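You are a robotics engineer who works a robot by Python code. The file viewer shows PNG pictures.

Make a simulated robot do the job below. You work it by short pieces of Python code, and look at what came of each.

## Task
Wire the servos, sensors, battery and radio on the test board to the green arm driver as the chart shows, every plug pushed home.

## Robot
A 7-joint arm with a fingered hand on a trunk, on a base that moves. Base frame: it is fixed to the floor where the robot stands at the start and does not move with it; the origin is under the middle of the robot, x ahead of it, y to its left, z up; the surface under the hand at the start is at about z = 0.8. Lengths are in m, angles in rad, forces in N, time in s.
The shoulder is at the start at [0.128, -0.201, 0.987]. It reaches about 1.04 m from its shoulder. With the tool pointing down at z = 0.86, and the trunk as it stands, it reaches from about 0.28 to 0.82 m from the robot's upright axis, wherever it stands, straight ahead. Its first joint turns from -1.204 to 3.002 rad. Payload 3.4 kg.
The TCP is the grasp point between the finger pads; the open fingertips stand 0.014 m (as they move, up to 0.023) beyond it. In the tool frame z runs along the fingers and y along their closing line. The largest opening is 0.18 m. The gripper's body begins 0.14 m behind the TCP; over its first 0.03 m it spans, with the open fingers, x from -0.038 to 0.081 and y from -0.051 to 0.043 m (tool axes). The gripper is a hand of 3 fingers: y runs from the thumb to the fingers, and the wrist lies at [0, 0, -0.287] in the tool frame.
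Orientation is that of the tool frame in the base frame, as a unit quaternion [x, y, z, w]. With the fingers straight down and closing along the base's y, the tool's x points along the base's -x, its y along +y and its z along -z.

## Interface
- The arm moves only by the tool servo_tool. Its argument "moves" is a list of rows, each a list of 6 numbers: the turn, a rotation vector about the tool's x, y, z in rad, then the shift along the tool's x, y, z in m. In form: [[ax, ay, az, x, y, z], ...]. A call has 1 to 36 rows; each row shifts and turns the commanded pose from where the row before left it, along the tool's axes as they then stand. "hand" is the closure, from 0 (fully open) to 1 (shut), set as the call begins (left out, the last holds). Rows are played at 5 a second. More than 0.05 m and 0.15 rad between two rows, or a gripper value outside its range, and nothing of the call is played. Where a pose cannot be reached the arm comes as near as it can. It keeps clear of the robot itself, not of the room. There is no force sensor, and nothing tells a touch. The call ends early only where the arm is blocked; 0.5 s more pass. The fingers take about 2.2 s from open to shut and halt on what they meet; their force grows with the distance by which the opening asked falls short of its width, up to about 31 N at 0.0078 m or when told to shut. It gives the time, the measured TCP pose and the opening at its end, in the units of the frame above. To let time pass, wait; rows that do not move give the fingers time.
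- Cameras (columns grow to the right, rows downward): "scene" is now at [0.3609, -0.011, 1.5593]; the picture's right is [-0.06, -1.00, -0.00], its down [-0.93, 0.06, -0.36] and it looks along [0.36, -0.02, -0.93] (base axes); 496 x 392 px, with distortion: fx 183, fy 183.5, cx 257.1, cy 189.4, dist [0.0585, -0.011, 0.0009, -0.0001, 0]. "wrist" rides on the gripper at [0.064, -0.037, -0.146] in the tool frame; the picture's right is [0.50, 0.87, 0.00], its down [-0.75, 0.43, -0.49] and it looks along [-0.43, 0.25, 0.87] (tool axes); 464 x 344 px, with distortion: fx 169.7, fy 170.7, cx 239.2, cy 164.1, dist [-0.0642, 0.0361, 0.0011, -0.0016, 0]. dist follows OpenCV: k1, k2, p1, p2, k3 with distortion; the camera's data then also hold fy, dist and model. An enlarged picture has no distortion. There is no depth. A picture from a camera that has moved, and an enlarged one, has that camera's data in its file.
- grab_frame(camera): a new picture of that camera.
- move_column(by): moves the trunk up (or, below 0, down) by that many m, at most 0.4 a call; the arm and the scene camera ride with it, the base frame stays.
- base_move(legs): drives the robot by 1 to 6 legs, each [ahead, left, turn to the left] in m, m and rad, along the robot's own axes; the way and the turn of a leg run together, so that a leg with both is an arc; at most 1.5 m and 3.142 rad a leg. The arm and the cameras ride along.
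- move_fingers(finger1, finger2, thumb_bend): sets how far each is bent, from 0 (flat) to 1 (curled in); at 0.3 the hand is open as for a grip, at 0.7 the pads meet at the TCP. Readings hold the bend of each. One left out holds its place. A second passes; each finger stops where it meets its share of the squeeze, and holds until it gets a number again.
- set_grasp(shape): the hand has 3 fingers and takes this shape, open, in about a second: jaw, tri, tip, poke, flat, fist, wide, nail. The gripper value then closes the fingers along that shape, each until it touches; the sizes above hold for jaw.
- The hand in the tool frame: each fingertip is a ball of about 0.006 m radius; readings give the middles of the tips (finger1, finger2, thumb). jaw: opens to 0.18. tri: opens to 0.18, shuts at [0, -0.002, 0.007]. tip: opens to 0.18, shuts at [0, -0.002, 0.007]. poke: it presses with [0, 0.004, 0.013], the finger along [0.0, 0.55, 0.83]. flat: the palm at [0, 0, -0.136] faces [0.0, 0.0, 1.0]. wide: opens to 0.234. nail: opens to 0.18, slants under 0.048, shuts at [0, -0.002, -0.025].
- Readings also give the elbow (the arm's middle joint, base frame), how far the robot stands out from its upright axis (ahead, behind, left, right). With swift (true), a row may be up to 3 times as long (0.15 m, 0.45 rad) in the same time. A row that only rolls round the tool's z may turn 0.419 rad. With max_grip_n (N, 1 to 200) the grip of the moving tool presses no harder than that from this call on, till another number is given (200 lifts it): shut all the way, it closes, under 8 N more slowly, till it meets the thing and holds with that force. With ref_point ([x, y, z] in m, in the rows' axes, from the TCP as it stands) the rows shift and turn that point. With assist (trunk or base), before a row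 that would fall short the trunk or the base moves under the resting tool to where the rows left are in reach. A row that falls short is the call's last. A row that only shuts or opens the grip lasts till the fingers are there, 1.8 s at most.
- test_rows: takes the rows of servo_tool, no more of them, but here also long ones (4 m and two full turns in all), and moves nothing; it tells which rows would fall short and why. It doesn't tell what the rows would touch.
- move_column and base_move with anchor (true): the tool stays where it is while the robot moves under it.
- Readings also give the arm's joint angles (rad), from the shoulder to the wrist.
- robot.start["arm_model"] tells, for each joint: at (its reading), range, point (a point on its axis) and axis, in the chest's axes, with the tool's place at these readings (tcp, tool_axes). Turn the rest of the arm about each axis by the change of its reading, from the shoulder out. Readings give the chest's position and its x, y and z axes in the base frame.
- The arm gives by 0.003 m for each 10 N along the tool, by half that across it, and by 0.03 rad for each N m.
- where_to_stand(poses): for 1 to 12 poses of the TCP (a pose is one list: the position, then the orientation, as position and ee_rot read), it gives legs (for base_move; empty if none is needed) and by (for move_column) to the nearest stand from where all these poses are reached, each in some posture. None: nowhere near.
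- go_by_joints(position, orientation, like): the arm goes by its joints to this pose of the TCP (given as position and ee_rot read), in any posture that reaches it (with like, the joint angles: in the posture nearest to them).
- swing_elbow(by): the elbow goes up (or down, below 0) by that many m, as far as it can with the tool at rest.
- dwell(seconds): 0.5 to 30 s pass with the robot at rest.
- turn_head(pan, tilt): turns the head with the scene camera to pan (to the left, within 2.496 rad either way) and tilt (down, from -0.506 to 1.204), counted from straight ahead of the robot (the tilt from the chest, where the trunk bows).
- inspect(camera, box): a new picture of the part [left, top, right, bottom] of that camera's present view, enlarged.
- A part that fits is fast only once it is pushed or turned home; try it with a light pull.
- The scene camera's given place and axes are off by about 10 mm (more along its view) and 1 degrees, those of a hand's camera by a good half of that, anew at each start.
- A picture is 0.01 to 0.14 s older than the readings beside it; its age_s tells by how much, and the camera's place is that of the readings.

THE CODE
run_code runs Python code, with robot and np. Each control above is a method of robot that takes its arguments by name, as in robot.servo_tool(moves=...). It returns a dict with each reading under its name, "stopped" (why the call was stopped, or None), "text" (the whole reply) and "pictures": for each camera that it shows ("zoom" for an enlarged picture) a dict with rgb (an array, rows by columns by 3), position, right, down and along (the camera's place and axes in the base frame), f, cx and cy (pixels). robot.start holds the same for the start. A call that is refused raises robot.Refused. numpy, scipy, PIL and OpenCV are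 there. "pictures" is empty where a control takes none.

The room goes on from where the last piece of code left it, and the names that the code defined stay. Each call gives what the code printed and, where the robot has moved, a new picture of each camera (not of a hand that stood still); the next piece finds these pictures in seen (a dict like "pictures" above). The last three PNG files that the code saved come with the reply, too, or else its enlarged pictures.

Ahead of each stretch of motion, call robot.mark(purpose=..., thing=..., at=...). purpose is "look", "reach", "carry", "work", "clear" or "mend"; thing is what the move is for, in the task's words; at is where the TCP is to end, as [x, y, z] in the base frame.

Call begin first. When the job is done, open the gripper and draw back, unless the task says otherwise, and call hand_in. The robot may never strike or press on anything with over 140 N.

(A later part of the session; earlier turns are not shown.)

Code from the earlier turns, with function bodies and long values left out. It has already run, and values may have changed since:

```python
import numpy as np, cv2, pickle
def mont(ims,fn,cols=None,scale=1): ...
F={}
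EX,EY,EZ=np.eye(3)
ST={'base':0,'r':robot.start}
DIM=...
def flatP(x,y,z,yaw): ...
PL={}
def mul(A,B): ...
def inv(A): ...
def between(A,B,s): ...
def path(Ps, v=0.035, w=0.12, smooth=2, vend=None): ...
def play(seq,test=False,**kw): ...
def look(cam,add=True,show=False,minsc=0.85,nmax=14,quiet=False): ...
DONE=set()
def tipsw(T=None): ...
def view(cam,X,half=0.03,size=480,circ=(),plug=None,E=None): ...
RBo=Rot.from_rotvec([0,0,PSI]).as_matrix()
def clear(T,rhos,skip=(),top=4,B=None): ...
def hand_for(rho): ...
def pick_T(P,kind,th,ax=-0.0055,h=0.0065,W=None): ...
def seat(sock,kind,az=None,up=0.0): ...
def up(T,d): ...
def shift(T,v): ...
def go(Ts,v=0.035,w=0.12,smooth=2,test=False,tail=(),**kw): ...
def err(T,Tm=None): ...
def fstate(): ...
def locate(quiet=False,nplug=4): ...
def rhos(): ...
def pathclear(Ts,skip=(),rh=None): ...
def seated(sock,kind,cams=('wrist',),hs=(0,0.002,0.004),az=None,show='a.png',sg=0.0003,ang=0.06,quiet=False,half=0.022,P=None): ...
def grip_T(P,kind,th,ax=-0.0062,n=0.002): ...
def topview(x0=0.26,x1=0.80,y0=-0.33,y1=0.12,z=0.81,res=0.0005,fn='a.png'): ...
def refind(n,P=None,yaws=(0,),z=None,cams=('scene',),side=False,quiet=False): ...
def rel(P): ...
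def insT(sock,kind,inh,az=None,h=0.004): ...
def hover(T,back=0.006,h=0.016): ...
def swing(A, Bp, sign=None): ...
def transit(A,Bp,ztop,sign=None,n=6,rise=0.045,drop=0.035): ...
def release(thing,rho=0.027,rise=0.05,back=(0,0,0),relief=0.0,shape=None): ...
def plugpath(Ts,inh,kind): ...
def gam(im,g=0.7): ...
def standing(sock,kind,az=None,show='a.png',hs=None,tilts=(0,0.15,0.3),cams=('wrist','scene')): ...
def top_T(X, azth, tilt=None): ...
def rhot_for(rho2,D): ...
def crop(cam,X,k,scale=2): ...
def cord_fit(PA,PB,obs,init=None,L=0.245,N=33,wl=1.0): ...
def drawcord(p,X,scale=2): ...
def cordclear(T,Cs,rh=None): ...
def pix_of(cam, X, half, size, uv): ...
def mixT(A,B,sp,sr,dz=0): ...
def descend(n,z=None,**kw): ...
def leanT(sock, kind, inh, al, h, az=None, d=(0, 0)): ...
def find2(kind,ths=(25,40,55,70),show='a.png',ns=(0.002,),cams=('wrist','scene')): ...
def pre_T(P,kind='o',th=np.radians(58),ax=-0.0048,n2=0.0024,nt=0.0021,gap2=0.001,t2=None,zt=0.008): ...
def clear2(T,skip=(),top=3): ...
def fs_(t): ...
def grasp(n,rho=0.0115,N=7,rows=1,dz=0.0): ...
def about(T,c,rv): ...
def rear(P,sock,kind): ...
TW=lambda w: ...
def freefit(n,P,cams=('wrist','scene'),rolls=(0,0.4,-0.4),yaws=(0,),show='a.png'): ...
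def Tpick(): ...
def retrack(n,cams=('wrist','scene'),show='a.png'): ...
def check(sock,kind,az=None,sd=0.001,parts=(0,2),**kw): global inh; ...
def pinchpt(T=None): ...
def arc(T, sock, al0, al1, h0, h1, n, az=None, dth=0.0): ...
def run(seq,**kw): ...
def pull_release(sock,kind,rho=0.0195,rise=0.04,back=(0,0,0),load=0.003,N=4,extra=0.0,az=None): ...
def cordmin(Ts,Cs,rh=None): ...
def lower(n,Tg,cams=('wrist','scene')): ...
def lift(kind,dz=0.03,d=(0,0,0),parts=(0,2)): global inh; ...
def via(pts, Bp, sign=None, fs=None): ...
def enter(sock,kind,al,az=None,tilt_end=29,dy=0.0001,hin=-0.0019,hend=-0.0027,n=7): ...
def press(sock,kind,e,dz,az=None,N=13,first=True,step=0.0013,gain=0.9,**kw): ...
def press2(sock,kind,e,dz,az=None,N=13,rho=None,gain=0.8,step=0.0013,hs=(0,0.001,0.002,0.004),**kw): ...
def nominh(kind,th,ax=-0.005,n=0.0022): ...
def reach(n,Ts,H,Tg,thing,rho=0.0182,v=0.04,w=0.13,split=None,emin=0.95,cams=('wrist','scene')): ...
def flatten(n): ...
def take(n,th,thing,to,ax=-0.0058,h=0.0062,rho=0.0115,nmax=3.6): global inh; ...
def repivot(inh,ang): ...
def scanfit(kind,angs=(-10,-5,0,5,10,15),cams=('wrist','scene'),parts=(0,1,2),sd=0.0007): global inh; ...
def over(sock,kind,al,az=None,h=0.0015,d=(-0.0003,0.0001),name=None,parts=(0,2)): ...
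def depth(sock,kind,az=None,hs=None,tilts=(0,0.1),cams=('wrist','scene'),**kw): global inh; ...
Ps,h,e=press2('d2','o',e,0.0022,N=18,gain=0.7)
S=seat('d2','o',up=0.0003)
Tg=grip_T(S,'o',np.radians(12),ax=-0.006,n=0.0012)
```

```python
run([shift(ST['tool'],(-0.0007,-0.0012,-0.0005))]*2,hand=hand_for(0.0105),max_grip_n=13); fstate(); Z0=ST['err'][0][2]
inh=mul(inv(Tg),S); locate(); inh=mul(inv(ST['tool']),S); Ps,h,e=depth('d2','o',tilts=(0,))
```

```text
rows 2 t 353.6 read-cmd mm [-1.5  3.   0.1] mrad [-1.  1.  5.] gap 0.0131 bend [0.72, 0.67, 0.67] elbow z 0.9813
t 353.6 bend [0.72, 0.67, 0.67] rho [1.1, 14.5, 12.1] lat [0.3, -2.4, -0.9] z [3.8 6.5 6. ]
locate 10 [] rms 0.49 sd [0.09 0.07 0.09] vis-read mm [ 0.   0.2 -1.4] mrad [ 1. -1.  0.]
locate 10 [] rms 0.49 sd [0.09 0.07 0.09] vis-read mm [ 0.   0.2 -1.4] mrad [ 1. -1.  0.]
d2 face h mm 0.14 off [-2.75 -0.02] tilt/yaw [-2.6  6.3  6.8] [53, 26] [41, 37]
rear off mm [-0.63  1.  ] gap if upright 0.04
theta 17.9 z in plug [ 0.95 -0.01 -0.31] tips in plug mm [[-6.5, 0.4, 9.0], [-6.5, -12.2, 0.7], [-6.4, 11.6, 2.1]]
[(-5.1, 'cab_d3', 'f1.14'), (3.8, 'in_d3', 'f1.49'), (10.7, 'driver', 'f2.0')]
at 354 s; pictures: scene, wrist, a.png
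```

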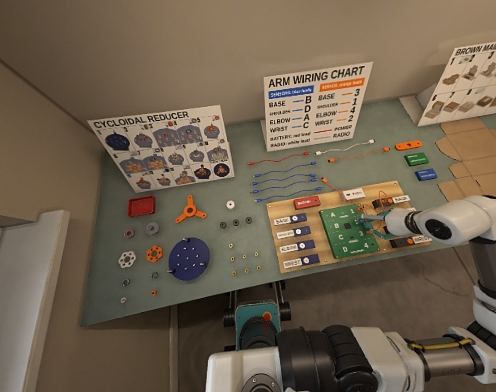

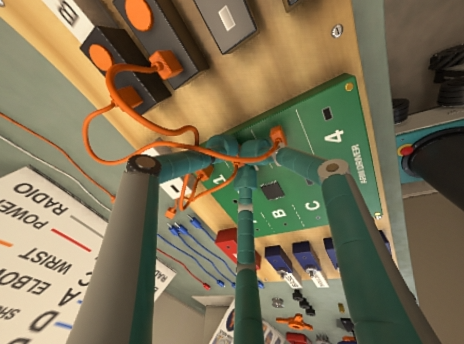

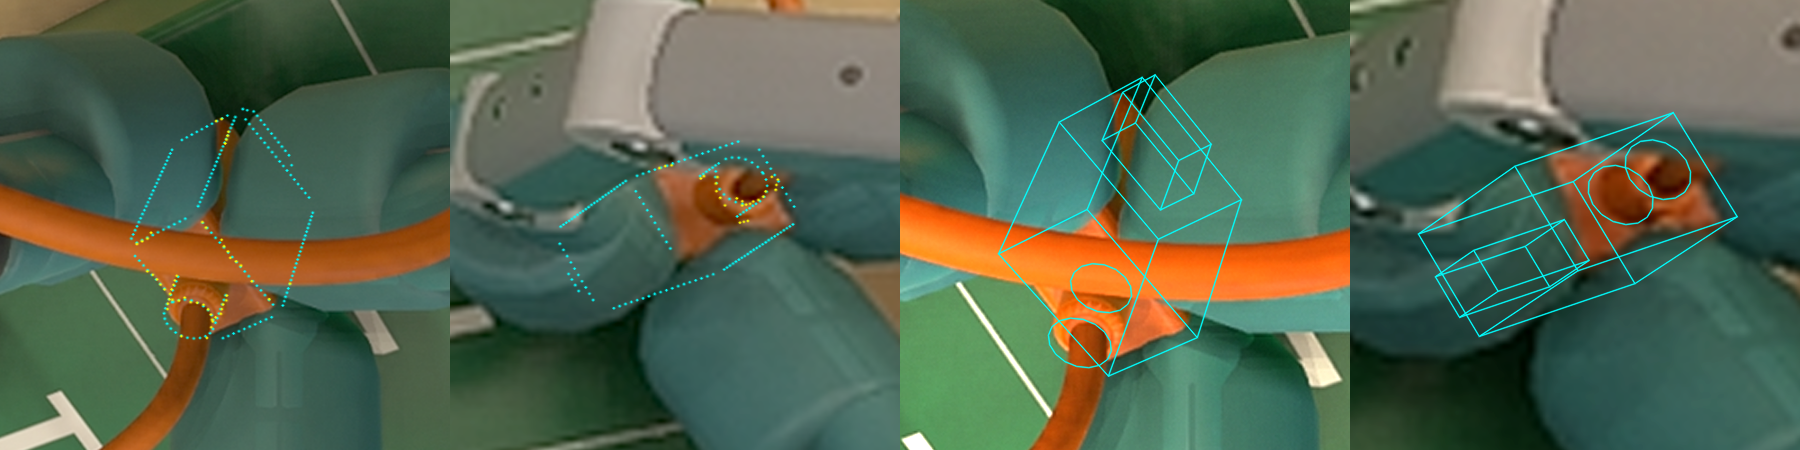

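```python
A=ST['tool']; d=RBo@np.array([0.0005,-0.0005,0]); run([shift(A,d-EZ*z) for z in (0.0015,0.003,0.0045,0.0052)]); fstate(); print('gives',(ST['err'][0][2]-Z0)*1e3)
Ps,h,e=depth('d2','o',tilts=(0,))
A=ST['tool']; robot.mark(purpose='work',thing='light pull on the plug in driver socket 2',at=[float(x) for x in A[0]+EZ*0.008])
run([up(A,z) for z in (0.0025,0.0045,0.006,0.0075)],max_grip_n=3); fstate()
B_=shift(A,RBo@[0,0.012,0.075]); robot.mark(purpose='clear',thing='plug in driver socket 2',at=[float(x) for x in B_[0]])
run([up(A,0.011),up(A,0.018)]+path([up(A,0.018),up(A,0.04),B_],0.018,0.1),hand=hand_for(0.0182)); DONE.add('d2'); locate(); look('scene',add=False,quiet=True)
ims=[]
for s_ in('d2','d3','d1','svS','svB'):
    seated(s_,'o',cams=('wrist','scene'),hs=(0,0.001,0.003),show=None); ims+=ST['ims']
mont(ims,'a.png',4,0.8); im=topview(0.26,0.82,-0.36,0.14,0.805,0.0006,'c.png')
```

```text
rows 4 t 354.8 read-cmd mm [-0.9  2.2  4.2] mrad [-2. -3.  7.] gap 0.0136 bend [0.72, 0.67, 0.67] elbow z 0.978
t 354.8 bend [0.72, 0.67, 0.67] rho [0.3, 14.5, 10.4] lat [1.1, -3.3, 0.4] z [3.8 6.  5.9]
gives 4.0999999999999925
locate 10 [] rms 0.47 sd [0.09 0.07 0.09] vis-read mm [-0.7  1.1 -1.8] mrad [ 3. -1. -2.]
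d2 face h mm -1.56 off [0.17 0.79] tilt/yaw [-1.3  1.   9.2] [55, 12] [42, 40]
rear off mm [0.46 1.23] gap if upright -1.52
theta 12.8 z in plug [ 0.98  0.02 -0.22] tips in plug mm [[-7.7, -0.1, 9.2], [-6.8, -12.3, 2.1], [-6.5, 10.9, 5.4]]
[(-6.0, 'cab_d3', 'f1.14'), (3.4, 'in_d3', 'f1.50'), (9.5, 'driver', 'th.0')]
rows 4 t 355.9 read-cmd mm [-1.8  1.3 -2.4] mrad [-1.  1.  5.] gap 0.0127 bend [0.71, 0.66, 0.67] elbow z 0.9782
t 355.9 bend [0.71, 0.66, 0.67] rho [4.3, 15.6, 12.2] lat [0.5, -2.8, -0.8] z [5.3 7.  7.2]
rows 7 t 357.8 read-cmd mm [-1.9  1.9 -1.3] mrad [-3.  1.  5.] gap 0.0254 bend [0.64, 0.64, 0.64] elbow z 1.0122
locate 10 [] rms 0.63 sd [0.17 0.14 0.14] vis-read mm [ 0.1  0.3 -1.2] mrad [3. 1. 1.]
d2 seated: face h mm -0.25 off [ 0.35 -0.17] tilt/yaw [ 1.7 -0.4  5.3] [133, 106] scores [(190, np.float64(-0.3)), (189, np.float64(-0.2)), (183, np.float64(-0.2))]
d3 seated: face h mm 1.59 off [ 0.61 -1.46] tilt/yaw [-3.7 -3.3  1.2] [68, 125] scores [(147, np.float64(1.6)), (146, np.float64(1.4)), (132, np.float64(1.5))]
d1 seated: face h mm -0.3 off [ 0.19 -0.13] tilt/yaw [-1.  -0.9  2.2] [17, 136] scores [(127, np.float64(-0.3)), (126, np.float64(-0.3)), (119, np.float64(-0.4))]
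svS seated: face h mm 1.1 off [-0.05  0.65] tilt/yaw [ 0.3 -1.3 -0. ] [142, 0] scores [(113, np.float64(1.1)), (113, np.float64(1.1)), (113, np.float64(1.0))]
svB seated: face h mm 0.1 off [0.42 0.11] tilt/yaw [-0.  -1.6 -0.6] [141, 116] scores [(184, np.float64(0.1)), (181, np.float64(0.3)), (181, np.float64(0.2))]
at 358 s; pictures: scene, wrist, a.png, c.png
```

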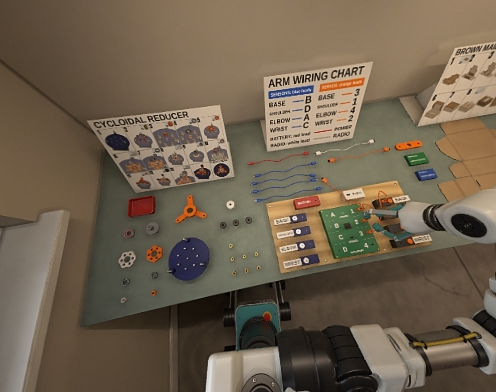

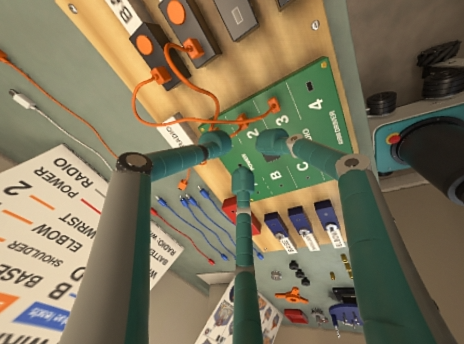

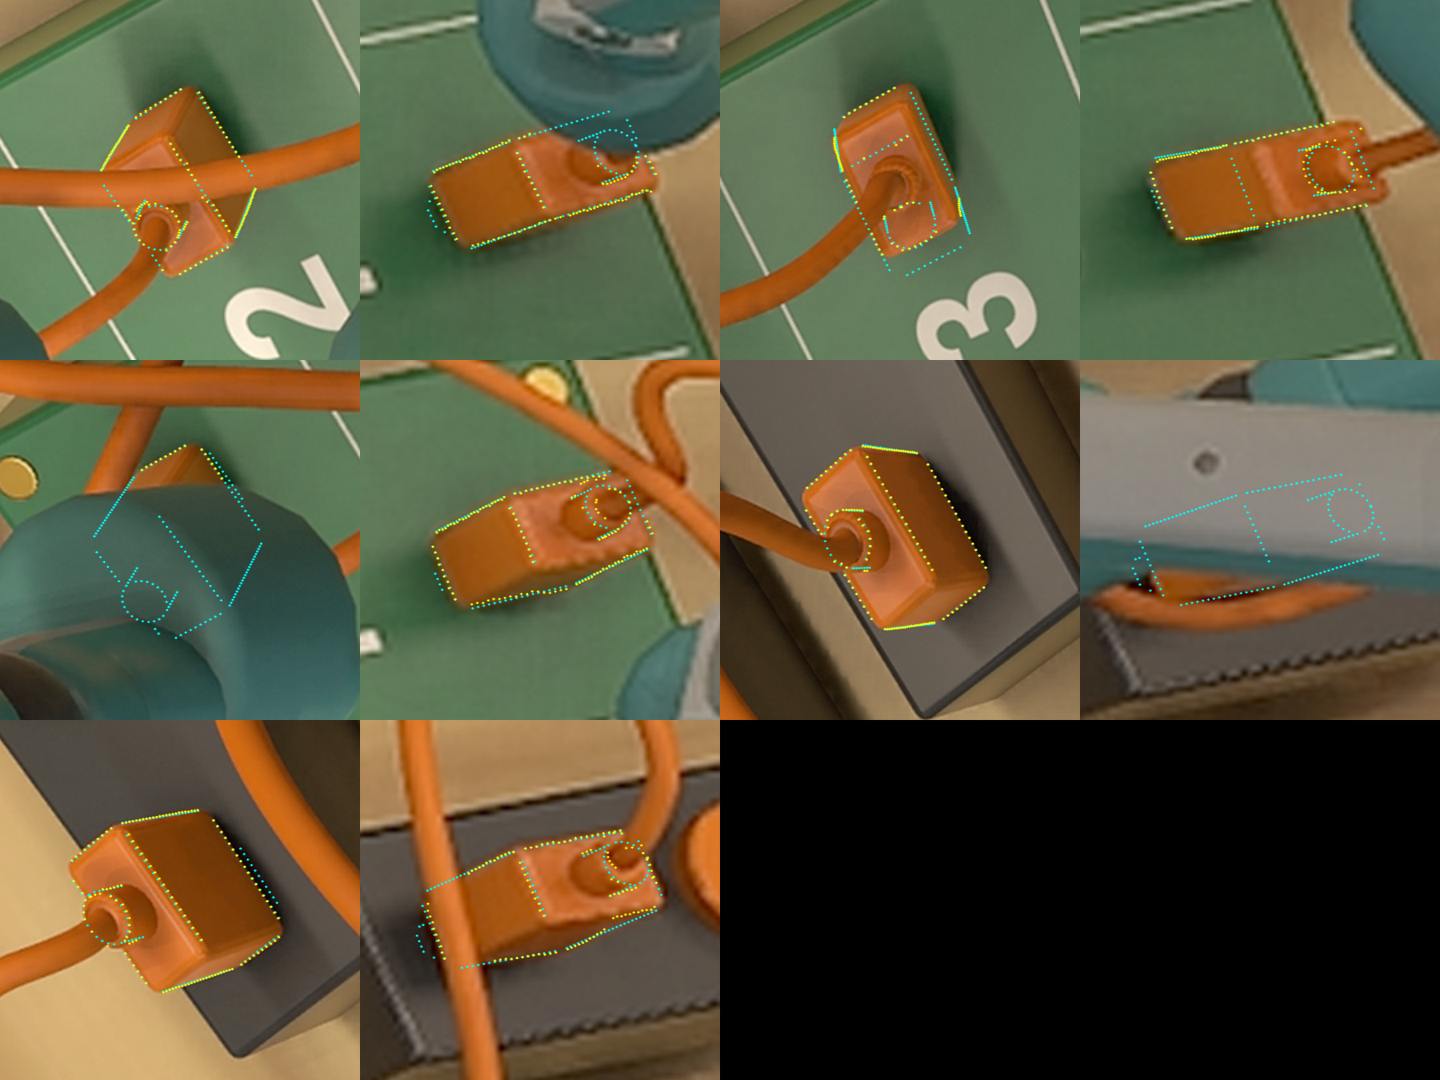

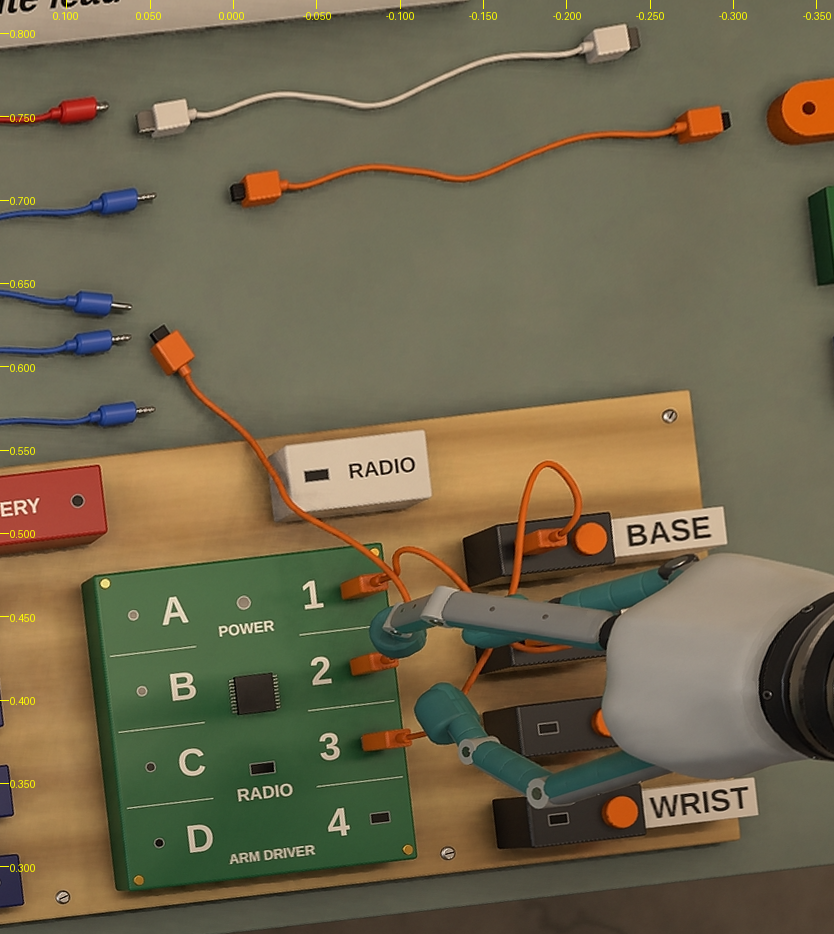

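```python
Ps,h=standing('d3','o',hs=(0.001,0.003),tilts=(0.1,0.2)); rear(Ps,'d3','o')
X=np.array([0.44,-0.08,0.88]); ps,i1=crop('scene',X,6,2); pw,i2=crop('wrist',np.array([0.43,-0.08,0.87]),2.0,2); mont([i1,i2],'b.png'); print(tipsw().round(3))
```

```text
d3 face h mm 0.96 off [-0.13 -0.72] tilt/yaw [ 6.7 -1.2 -0.1] [44, 139] [151, 151, 151, 151, 151]
rear off mm [-0.56 -3.14] gap if upright 1.06
[[ 0.388 -0.053  0.912]
 [ 0.413 -0.034  0.919]
 [ 0.418 -0.067  0.92 ]]
at 358 s; pictures: a.png, b.png
```

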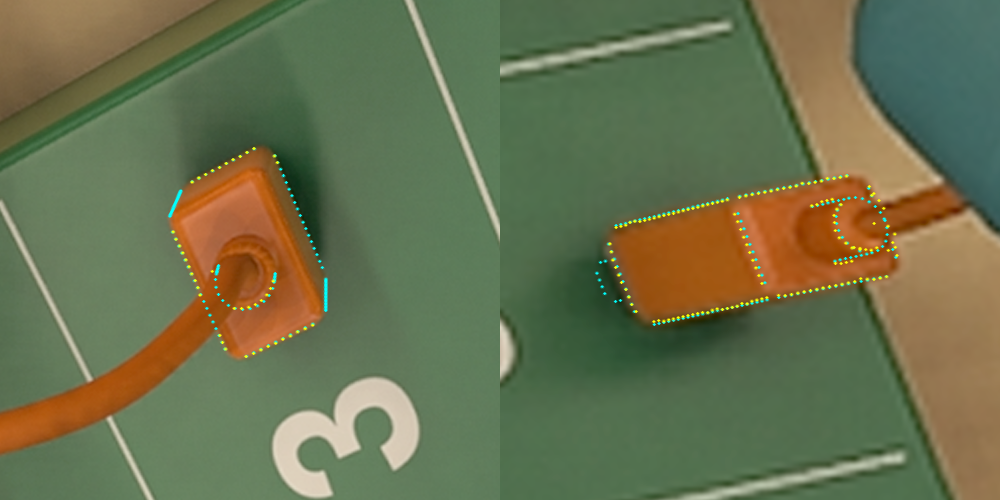

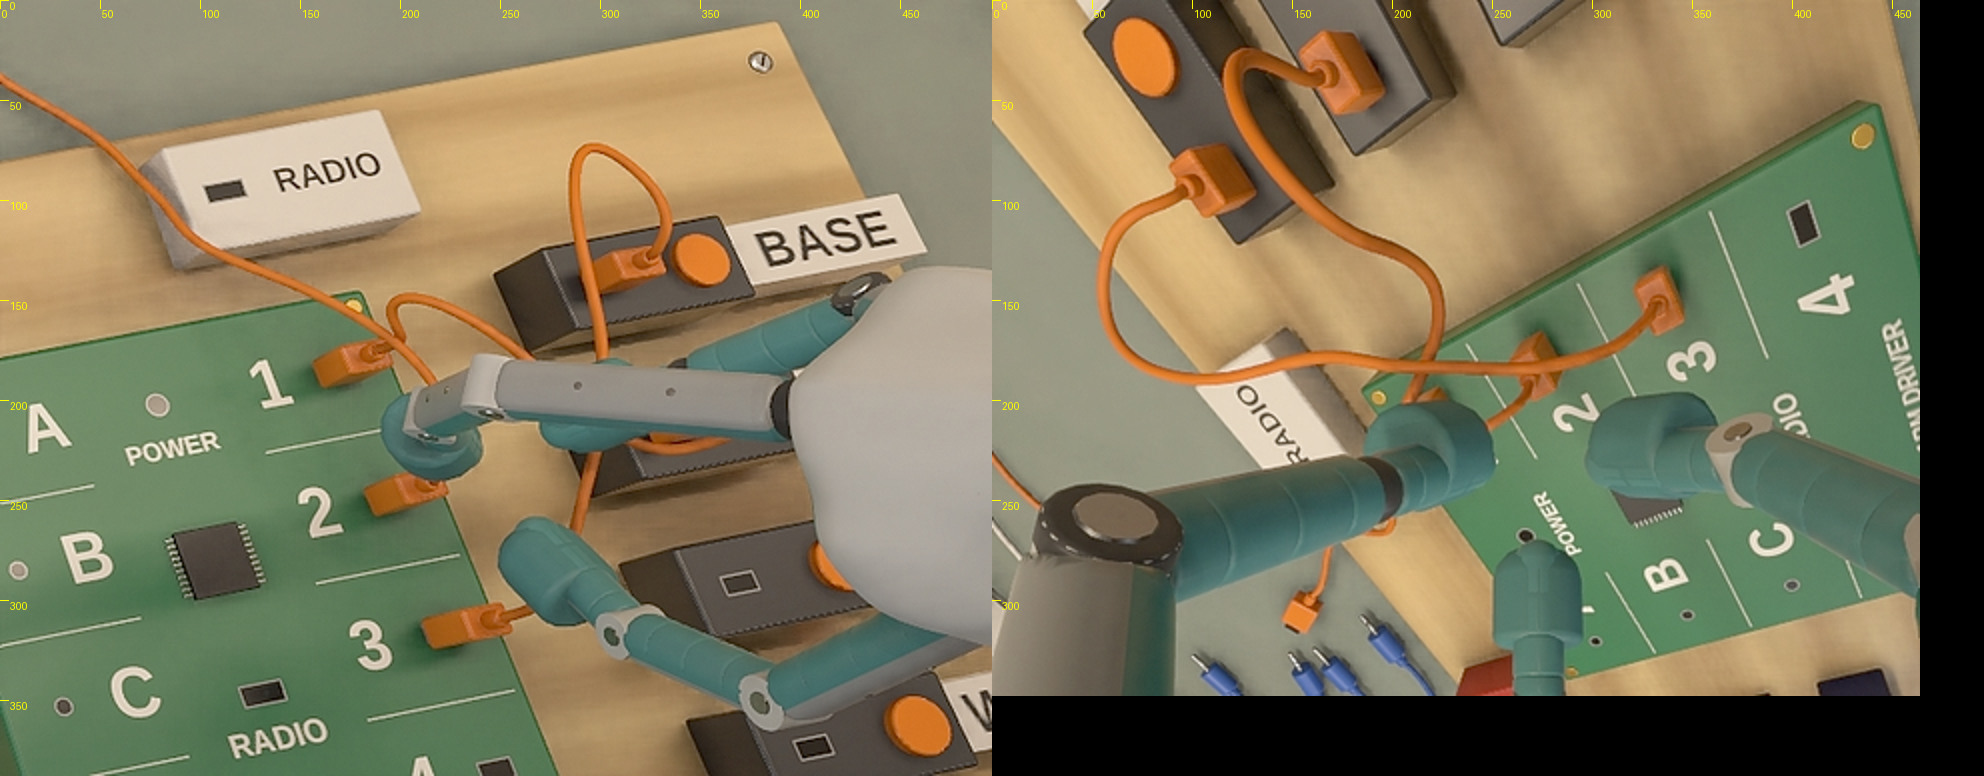

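```python
DONE.discard('d3'); S=seat('d3','o',up=0.001); S=shift(S,RBo@[-0.0003,-0.0024,0])
Tg=grip_T(S,'o',np.radians(15),ax=-0.006,n=0.0013); A=ST['tool']
Ts=[(A[0]+RBo@[-0.03,-0.002,0.004],between(A,Tg,0.4)[1]),shift(Tg,RBo@[-0.018,0,0.045]),shift(Tg,RBo@[-0.006,0,0.018]),Tg]
print(clear(Tg,[0.0182]*3),pathclear(Ts),go(Ts,v=0.015,w=0.08,test=True))
```

```text
[(4.4, 'driver', 'f1.0'), (28.7, 'board', 'f1.0'), (30.1, 'in_d2', 'f2.47'), (34.2, 'cab_d2', 'f2.47')] (((4.0, 'driver', 'f1.0'), 14), 15) every row is in reach
at 358 s; pictures: scene, wrist
```

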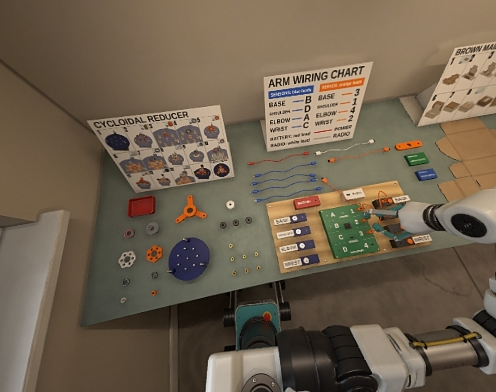

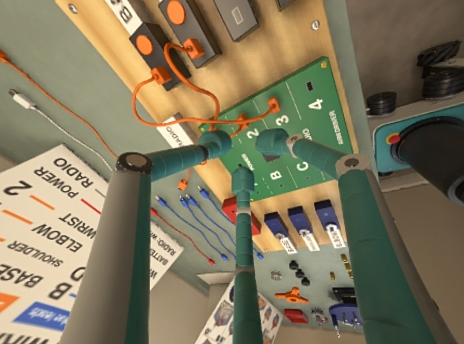

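```python
robot.mark(purpose='mend',thing='press the canted plug in driver socket 3 home again',at=[float(x) for x in Tg[0]])
go(Ts,v=0.015,w=0.08); locate(); look('scene',add=False,quiet=True); err(Tg); fstate(); Ps,h=standing('d3','o',hs=(0.001,),tilts=(0,0.1)); rear(Ps,'d3','o'); rel(Ps)
```

```text
rows 10 t 360.2 read-cmd mm [-2.1  3.6 -2.3] mrad [4. 4. 6.] gap 0.0254 bend [0.64, 0.64, 0.64] elbow z 0.9421
locate 12 [] rms 0.46 sd [0.09 0.08 0.11] vis-read mm [-0.2 -0.4 -0.7] mrad [ 1. -2.  2.]
tool-aim mm [-0.52  1.02 -0.33] mrad [6. 1. 2.]
t 360.2 bend [0.64, 0.64, 0.64] rho [19.8, 18.4, 19.1] lat [0.2, -0.6, 0.1] z [8.6 7.2 6.5]
d3 face h mm 2.12 off [-0.19 -0.92] tilt/yaw [ 7.4 -3.4 -0.2] [138, 0] [100, 94, 79, 73, 57]
rear off mm [-1.5  -3.74] gap if upright 2.29
tips in plug mm [[2.5, -0.9, 27.3], [-2.5, -17.9, -0.1], [-7.4, 14.6, -1.0]]
at 360 s; pictures: scene, wrist, a.png
```

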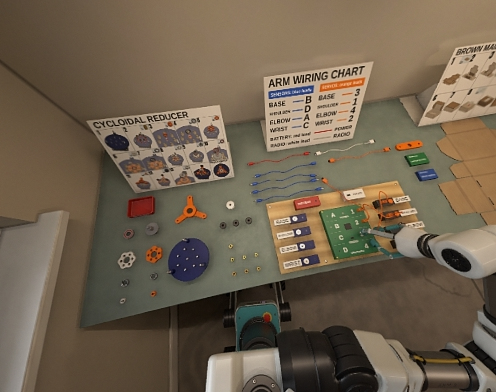

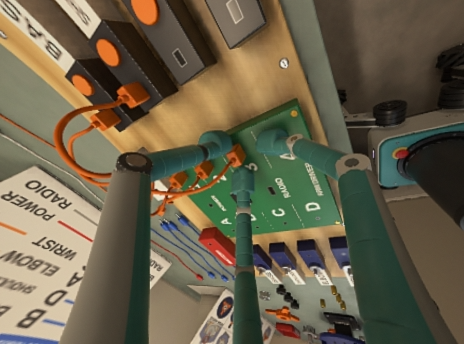

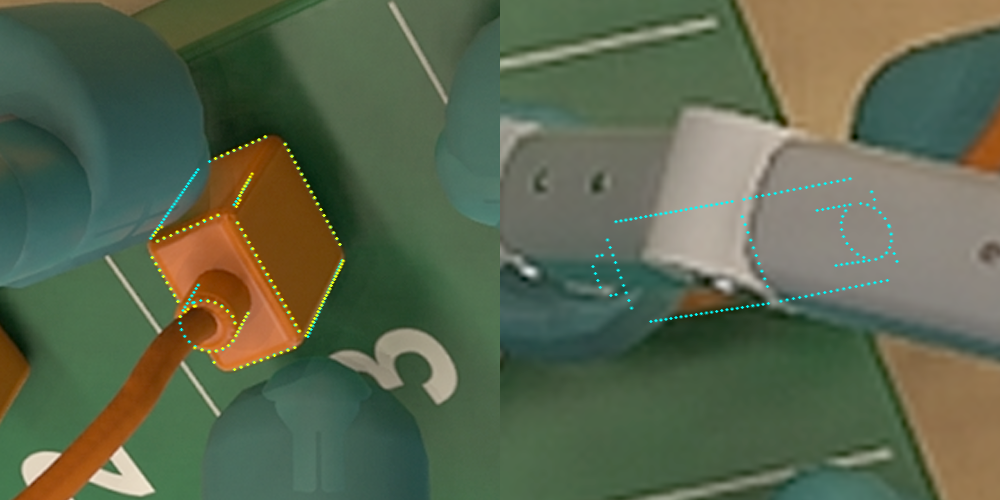

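```python
Tc=grip_T(seat('d3','o',up=0.001),'o',np.radians(15),ax=-0.0058,n=0.0013); Tc=shift(Tc,RBo@[0.0002,0.0002,0]); A=ST['tool']; Z0=ST['err'][0][2]
run([A,between(A,Tc,0.3),between(A,Tc,0.7),Tc,up(Tc,-0.0015),up(Tc,-0.003),up(Tc,-0.0045),up(Tc,-0.006),up(Tc,-0.0068)],hand=hand_for(0.0105),max_grip_n=13); fstate(); print('gives',(ST['err'][0][2]-Z0)*1e3)
locate(); inh=mul(inv(ST['tool']),seat('d3','o')); Ps,h,e=depth('d3','o',tilts=(0,))
```

```text
rows 9 t 363.0 read-cmd mm [-2.3  3.4  3.1] mrad [  2. -10.   9.] gap 0.0148 bend [0.72, 0.67, 0.66] elbow z 0.9451
t 363.0 bend [0.72, 0.67, 0.66] rho [-0.0, 13.7, 13.2] lat [-0.2, -0.7, 0.6] z [1.6 7.1 6.2]
gives 5.369474285546683
locate 12 [] rms 0.7 sd [0.1  0.07 0.09] vis-read mm [ 0.6  0.2 -1.7] mrad [-0. -0. -0.]
locate 12 [] rms 0.7 sd [0.1  0.07 0.09] vis-read mm [ 0.6  0.2 -1.7] mrad [-0. -0. -0.]
d3 face h mm -0.71 off [0.21 0.45] tilt/yaw [-1.9  3.   1.9] [43, 0] [24, 23]
rear off mm [1.19 1.1 ] gap if upright -0.68
theta 18.7 z in plug [ 0.95 -0.02 -0.32] tips in plug mm [[-7.8, 0.4, 10.4], [-4.9, -11.8, 2.3], [-5.0, 12.1, 3.5]]
[(8.2, 'driver', 'f2.0'), (9.1, 'driver', 'th.0'), (11.7, 'driver', 'f1.0')]
at 363 s; pictures: scene, wrist, a.png
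```

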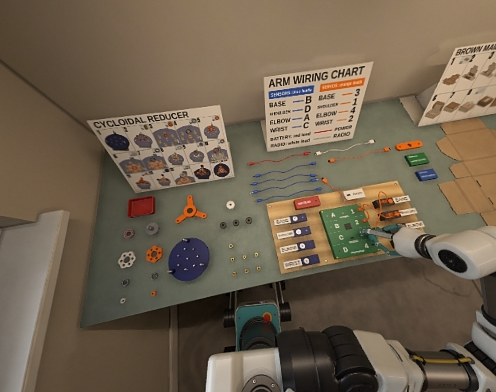

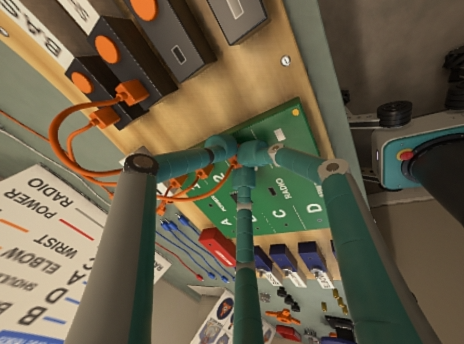

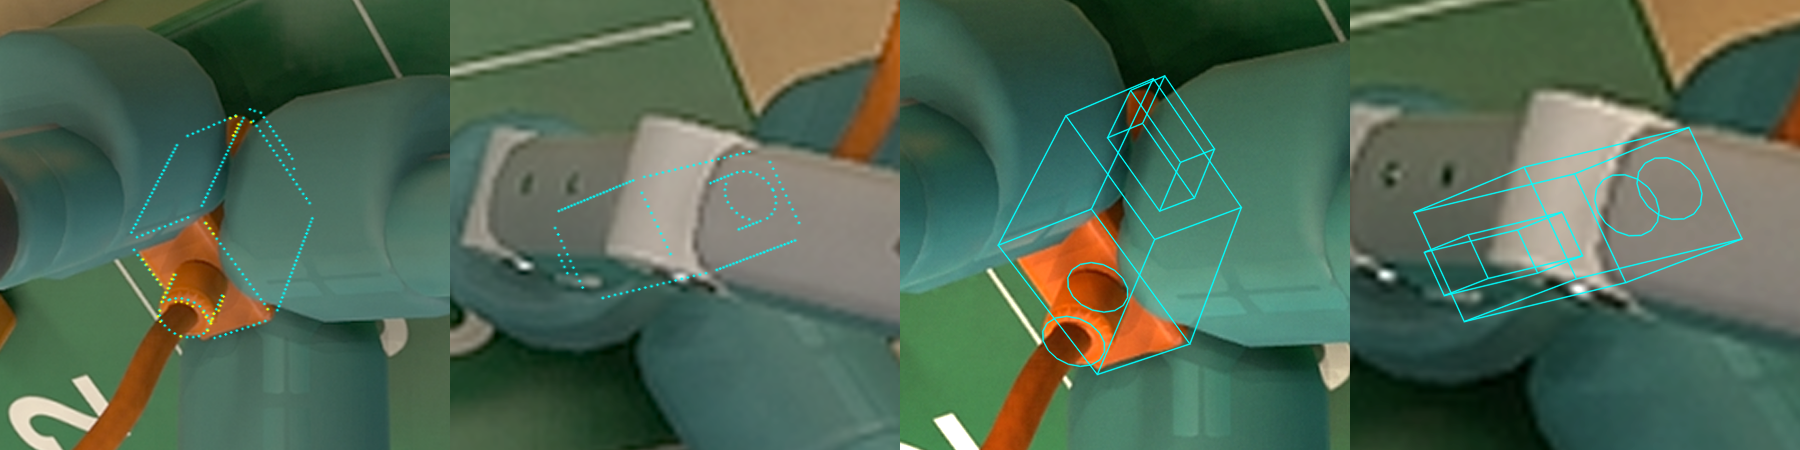

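```python
import inspect as _i
fstate()
Ps,h=pull_release('d3','o',rho=0.0195,rise=0.05,back=RBo@[-0.02,0,0],load=0.0045)
print(ST['tool'][0])
```

```text
t 363.0 bend [0.72, 0.67, 0.66] rho [-0.0, 13.7, 13.2] lat [-0.2, -0.7, 0.6] z [1.6 7.1 6.2]
rows 4 t 364.9 read-cmd mm [-1.2  1.3 -2. ] mrad [-0. -2.  7.] gap 0.0146 bend [0.71, 0.67, 0.66] elbow z 0.9466
t 364.9 bend [0.71, 0.67, 0.66] rho [5.2, 13.8, 13.9] lat [-0.4, -1.6, 0.2] z [3.6 6.8 7.1]
rows 7 t 368.2 read-cmd mm [-2.2  3.1  0.4] mrad [ 0. -4.  9.] gap 0.0275 bend [0.64, 0.64, 0.64] elbow z 0.9582
locate 15 [] rms 0.56 sd [0.11 0.12 0.13] vis-read mm [-0.2 -0.4 -1.6] mrad [ 3. -1.  0.]
d3 seated: face h mm 0.74 off [ 0.1  -0.07] tilt/yaw [-0.1 -2.3  2.1] [131] scores [(102, np.float64(0.7)), (101, np.float64(0.8)), (100, np.float64(0.8))]
d3 seated: face h mm 0.0 off [0.35 0.11] tilt/yaw [-0.6 -1.7  2.3] [134, 101] scores [(185, np.float64(-0.0)), (184, np.float64(0.0)), (184, np.float64(0.0))]
[ 0.3418 -0.0688  0.9072]
at 368 s; pictures: scene, wrist, a.png
```

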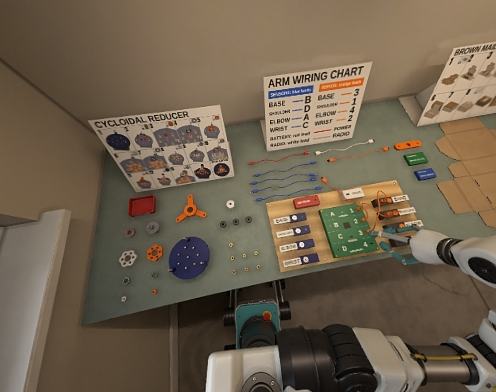

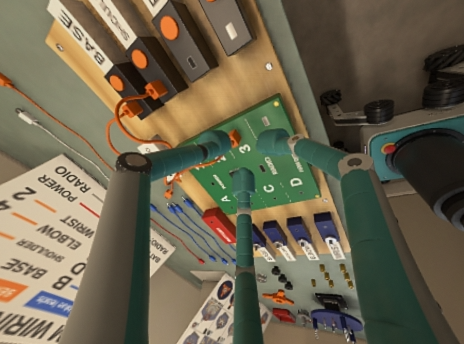

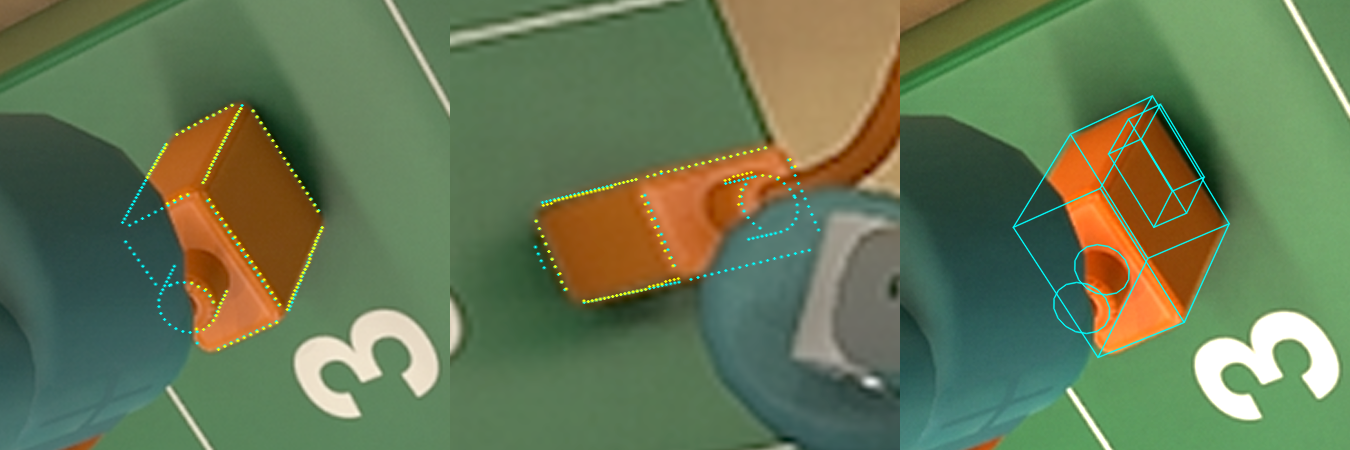

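```python
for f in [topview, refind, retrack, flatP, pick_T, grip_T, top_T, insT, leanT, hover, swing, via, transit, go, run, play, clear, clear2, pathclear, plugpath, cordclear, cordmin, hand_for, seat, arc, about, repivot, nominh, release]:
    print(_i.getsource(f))
print(DIM)
print({k:(np.round(v[0],4) if isinstance(v,tuple) else np.round(v,4)) for k,v in F.items()})
print({k:(np.round(v[0],4), round(float(np.arctan2(v[1][1,0],v[1][0,0])),3)) for k,v in PL.items()})
```

```text
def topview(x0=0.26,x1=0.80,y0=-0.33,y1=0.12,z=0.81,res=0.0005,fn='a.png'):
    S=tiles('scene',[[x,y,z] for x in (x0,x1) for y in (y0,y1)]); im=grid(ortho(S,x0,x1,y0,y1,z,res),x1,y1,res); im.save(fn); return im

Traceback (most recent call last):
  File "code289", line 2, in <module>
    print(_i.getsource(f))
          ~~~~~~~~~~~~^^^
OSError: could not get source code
at 368 s; pictures: none, as the robot has not moved
```

```python
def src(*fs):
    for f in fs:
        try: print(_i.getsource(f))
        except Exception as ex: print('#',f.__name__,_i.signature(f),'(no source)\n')
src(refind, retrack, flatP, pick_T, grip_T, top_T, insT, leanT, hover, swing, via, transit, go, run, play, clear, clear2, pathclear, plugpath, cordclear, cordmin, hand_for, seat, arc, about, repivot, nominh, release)
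print(DIM)
print({k:(np.round(v[0],4) if isinstance(v,tuple) else np.round(v,4)) for k,v in F.items()})
print({k:(np.round(v[0],4), round(float(np.arctan2(v[1][1,0],v[1][0,0])),3)) for k,v in PL.items()})
```

```text
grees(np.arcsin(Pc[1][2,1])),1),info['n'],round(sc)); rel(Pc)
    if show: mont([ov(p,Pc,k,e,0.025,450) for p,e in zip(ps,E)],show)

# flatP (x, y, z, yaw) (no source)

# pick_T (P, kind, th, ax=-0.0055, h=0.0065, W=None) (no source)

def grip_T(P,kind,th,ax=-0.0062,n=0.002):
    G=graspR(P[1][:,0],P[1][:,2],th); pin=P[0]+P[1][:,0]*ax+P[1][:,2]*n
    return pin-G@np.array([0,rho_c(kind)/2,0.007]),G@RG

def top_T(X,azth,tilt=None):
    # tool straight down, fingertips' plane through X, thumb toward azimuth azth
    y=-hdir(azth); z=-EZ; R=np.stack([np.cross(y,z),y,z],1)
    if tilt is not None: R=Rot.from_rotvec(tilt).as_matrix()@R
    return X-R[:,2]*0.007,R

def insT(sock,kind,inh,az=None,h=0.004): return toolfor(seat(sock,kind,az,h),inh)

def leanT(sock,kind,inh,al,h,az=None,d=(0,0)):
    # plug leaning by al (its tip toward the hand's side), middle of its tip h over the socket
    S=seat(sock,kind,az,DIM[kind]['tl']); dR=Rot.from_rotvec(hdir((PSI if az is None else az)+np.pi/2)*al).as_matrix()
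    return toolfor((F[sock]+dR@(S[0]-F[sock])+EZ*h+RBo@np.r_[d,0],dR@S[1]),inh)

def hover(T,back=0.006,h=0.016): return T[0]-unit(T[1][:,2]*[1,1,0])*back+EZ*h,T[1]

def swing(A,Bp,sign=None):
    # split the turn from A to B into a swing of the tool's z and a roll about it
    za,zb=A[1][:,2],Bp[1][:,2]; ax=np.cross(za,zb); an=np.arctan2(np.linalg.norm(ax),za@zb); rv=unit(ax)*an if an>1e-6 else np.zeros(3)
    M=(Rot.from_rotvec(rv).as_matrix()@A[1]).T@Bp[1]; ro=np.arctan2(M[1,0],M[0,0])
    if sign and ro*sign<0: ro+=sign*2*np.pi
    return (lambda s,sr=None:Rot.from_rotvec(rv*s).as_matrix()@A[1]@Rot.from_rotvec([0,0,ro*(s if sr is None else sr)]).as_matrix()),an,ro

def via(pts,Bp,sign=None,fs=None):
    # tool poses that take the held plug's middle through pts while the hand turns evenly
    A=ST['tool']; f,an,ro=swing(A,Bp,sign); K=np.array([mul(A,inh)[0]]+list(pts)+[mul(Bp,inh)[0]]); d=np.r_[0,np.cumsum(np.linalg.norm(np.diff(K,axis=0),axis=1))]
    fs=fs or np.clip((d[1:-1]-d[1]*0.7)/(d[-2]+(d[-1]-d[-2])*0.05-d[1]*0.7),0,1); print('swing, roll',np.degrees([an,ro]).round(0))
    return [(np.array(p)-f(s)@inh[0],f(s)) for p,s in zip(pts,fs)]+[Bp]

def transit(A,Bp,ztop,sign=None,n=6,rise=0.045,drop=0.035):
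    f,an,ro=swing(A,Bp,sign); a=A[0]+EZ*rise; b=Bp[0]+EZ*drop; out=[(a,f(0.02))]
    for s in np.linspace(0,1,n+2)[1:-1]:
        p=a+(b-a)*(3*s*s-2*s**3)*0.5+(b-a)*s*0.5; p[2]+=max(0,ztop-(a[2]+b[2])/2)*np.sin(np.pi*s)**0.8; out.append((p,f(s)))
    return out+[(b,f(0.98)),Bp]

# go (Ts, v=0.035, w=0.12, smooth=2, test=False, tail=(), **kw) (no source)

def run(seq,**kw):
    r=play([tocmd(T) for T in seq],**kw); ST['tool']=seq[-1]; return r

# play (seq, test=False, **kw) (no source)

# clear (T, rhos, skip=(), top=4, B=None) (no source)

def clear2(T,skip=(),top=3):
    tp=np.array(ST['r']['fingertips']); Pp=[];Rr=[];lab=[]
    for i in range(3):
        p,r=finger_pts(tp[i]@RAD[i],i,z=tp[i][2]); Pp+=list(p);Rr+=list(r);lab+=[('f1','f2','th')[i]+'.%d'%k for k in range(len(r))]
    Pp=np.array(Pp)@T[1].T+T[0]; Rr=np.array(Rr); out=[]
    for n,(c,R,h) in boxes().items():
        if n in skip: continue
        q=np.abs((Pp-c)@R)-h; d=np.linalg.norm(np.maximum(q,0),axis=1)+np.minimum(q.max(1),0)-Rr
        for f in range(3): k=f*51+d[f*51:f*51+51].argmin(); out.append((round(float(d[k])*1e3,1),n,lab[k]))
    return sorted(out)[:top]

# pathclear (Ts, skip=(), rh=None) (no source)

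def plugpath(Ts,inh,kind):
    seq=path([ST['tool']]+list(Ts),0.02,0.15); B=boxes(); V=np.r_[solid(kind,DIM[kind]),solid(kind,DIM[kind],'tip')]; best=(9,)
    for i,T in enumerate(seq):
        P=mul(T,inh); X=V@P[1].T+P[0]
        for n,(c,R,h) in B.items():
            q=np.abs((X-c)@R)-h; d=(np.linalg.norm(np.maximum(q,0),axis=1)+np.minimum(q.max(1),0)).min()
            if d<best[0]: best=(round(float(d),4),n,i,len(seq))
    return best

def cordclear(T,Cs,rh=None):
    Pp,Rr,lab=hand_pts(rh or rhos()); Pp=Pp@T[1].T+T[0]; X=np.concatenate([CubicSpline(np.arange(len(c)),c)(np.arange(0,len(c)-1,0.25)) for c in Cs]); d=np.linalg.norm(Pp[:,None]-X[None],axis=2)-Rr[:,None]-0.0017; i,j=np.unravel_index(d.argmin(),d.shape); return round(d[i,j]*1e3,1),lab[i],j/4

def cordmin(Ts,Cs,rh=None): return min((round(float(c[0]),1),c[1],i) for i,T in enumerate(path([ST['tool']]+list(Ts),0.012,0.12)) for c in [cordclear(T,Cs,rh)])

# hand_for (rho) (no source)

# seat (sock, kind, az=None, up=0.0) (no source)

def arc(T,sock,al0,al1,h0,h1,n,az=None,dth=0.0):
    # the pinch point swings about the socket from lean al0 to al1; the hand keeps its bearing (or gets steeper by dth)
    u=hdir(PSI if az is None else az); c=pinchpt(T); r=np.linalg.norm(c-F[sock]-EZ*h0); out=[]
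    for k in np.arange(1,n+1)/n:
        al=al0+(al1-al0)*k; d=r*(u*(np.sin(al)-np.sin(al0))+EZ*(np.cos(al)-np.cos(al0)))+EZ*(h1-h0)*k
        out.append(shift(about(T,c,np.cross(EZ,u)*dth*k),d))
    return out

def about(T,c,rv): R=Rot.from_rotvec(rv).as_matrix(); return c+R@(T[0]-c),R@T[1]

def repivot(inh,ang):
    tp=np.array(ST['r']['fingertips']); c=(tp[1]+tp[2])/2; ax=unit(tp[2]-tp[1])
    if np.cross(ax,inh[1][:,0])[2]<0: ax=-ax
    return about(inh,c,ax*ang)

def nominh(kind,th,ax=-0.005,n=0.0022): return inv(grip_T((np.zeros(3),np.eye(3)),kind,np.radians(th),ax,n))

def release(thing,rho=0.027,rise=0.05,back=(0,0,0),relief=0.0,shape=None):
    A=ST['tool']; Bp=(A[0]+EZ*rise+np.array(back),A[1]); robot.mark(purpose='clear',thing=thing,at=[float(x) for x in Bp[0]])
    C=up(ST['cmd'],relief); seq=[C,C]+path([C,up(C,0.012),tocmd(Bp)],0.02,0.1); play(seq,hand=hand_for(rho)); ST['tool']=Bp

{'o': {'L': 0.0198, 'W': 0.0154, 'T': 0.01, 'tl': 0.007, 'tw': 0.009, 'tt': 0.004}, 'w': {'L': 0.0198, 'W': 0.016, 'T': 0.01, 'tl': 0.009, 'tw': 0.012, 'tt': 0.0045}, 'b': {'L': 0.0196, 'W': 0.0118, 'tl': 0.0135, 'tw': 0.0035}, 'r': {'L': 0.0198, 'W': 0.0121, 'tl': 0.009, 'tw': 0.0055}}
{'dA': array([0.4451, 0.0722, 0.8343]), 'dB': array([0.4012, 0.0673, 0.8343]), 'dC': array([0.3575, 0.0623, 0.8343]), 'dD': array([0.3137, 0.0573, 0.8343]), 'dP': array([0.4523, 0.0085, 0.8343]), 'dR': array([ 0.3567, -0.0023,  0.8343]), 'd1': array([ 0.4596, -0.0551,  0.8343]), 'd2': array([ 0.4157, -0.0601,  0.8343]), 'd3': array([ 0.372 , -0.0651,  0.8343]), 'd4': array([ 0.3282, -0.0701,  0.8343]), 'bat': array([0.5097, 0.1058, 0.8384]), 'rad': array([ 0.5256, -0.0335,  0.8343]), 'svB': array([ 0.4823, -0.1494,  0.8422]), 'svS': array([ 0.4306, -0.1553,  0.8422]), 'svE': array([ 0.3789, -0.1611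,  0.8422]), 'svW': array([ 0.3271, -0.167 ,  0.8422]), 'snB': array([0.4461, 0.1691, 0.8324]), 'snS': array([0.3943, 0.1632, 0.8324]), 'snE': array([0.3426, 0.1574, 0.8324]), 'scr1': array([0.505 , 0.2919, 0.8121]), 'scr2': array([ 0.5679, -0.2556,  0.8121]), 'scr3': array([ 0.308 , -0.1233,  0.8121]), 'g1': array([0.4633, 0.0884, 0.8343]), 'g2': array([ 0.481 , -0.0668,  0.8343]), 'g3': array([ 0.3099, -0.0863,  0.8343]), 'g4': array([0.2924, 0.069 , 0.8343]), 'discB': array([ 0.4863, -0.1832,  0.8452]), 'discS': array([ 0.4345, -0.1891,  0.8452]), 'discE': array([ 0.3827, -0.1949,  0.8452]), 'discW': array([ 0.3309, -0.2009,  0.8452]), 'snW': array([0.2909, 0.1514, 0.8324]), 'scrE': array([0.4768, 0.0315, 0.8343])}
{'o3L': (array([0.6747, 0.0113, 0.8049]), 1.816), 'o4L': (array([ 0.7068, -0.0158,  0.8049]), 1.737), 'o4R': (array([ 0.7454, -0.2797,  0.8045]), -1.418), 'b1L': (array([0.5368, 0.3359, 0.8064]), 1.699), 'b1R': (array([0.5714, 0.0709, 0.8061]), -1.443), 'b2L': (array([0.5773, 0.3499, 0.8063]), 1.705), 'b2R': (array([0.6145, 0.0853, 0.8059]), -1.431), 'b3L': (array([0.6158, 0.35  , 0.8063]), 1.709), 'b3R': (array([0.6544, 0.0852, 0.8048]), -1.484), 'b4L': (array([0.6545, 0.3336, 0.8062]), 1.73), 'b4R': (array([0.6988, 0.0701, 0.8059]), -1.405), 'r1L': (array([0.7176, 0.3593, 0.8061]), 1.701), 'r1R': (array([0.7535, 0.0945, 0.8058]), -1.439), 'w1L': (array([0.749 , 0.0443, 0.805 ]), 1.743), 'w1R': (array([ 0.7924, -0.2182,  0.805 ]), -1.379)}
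at 368 s; pictures: none, as the robot has not moved
```

```python
im=topview(0.26,0.84,-0.33,0.40,0.81,0.0006,'a.png'); print(im.size)
```

```text
(1217, 967)
at 368 s; pictures: a.png
```

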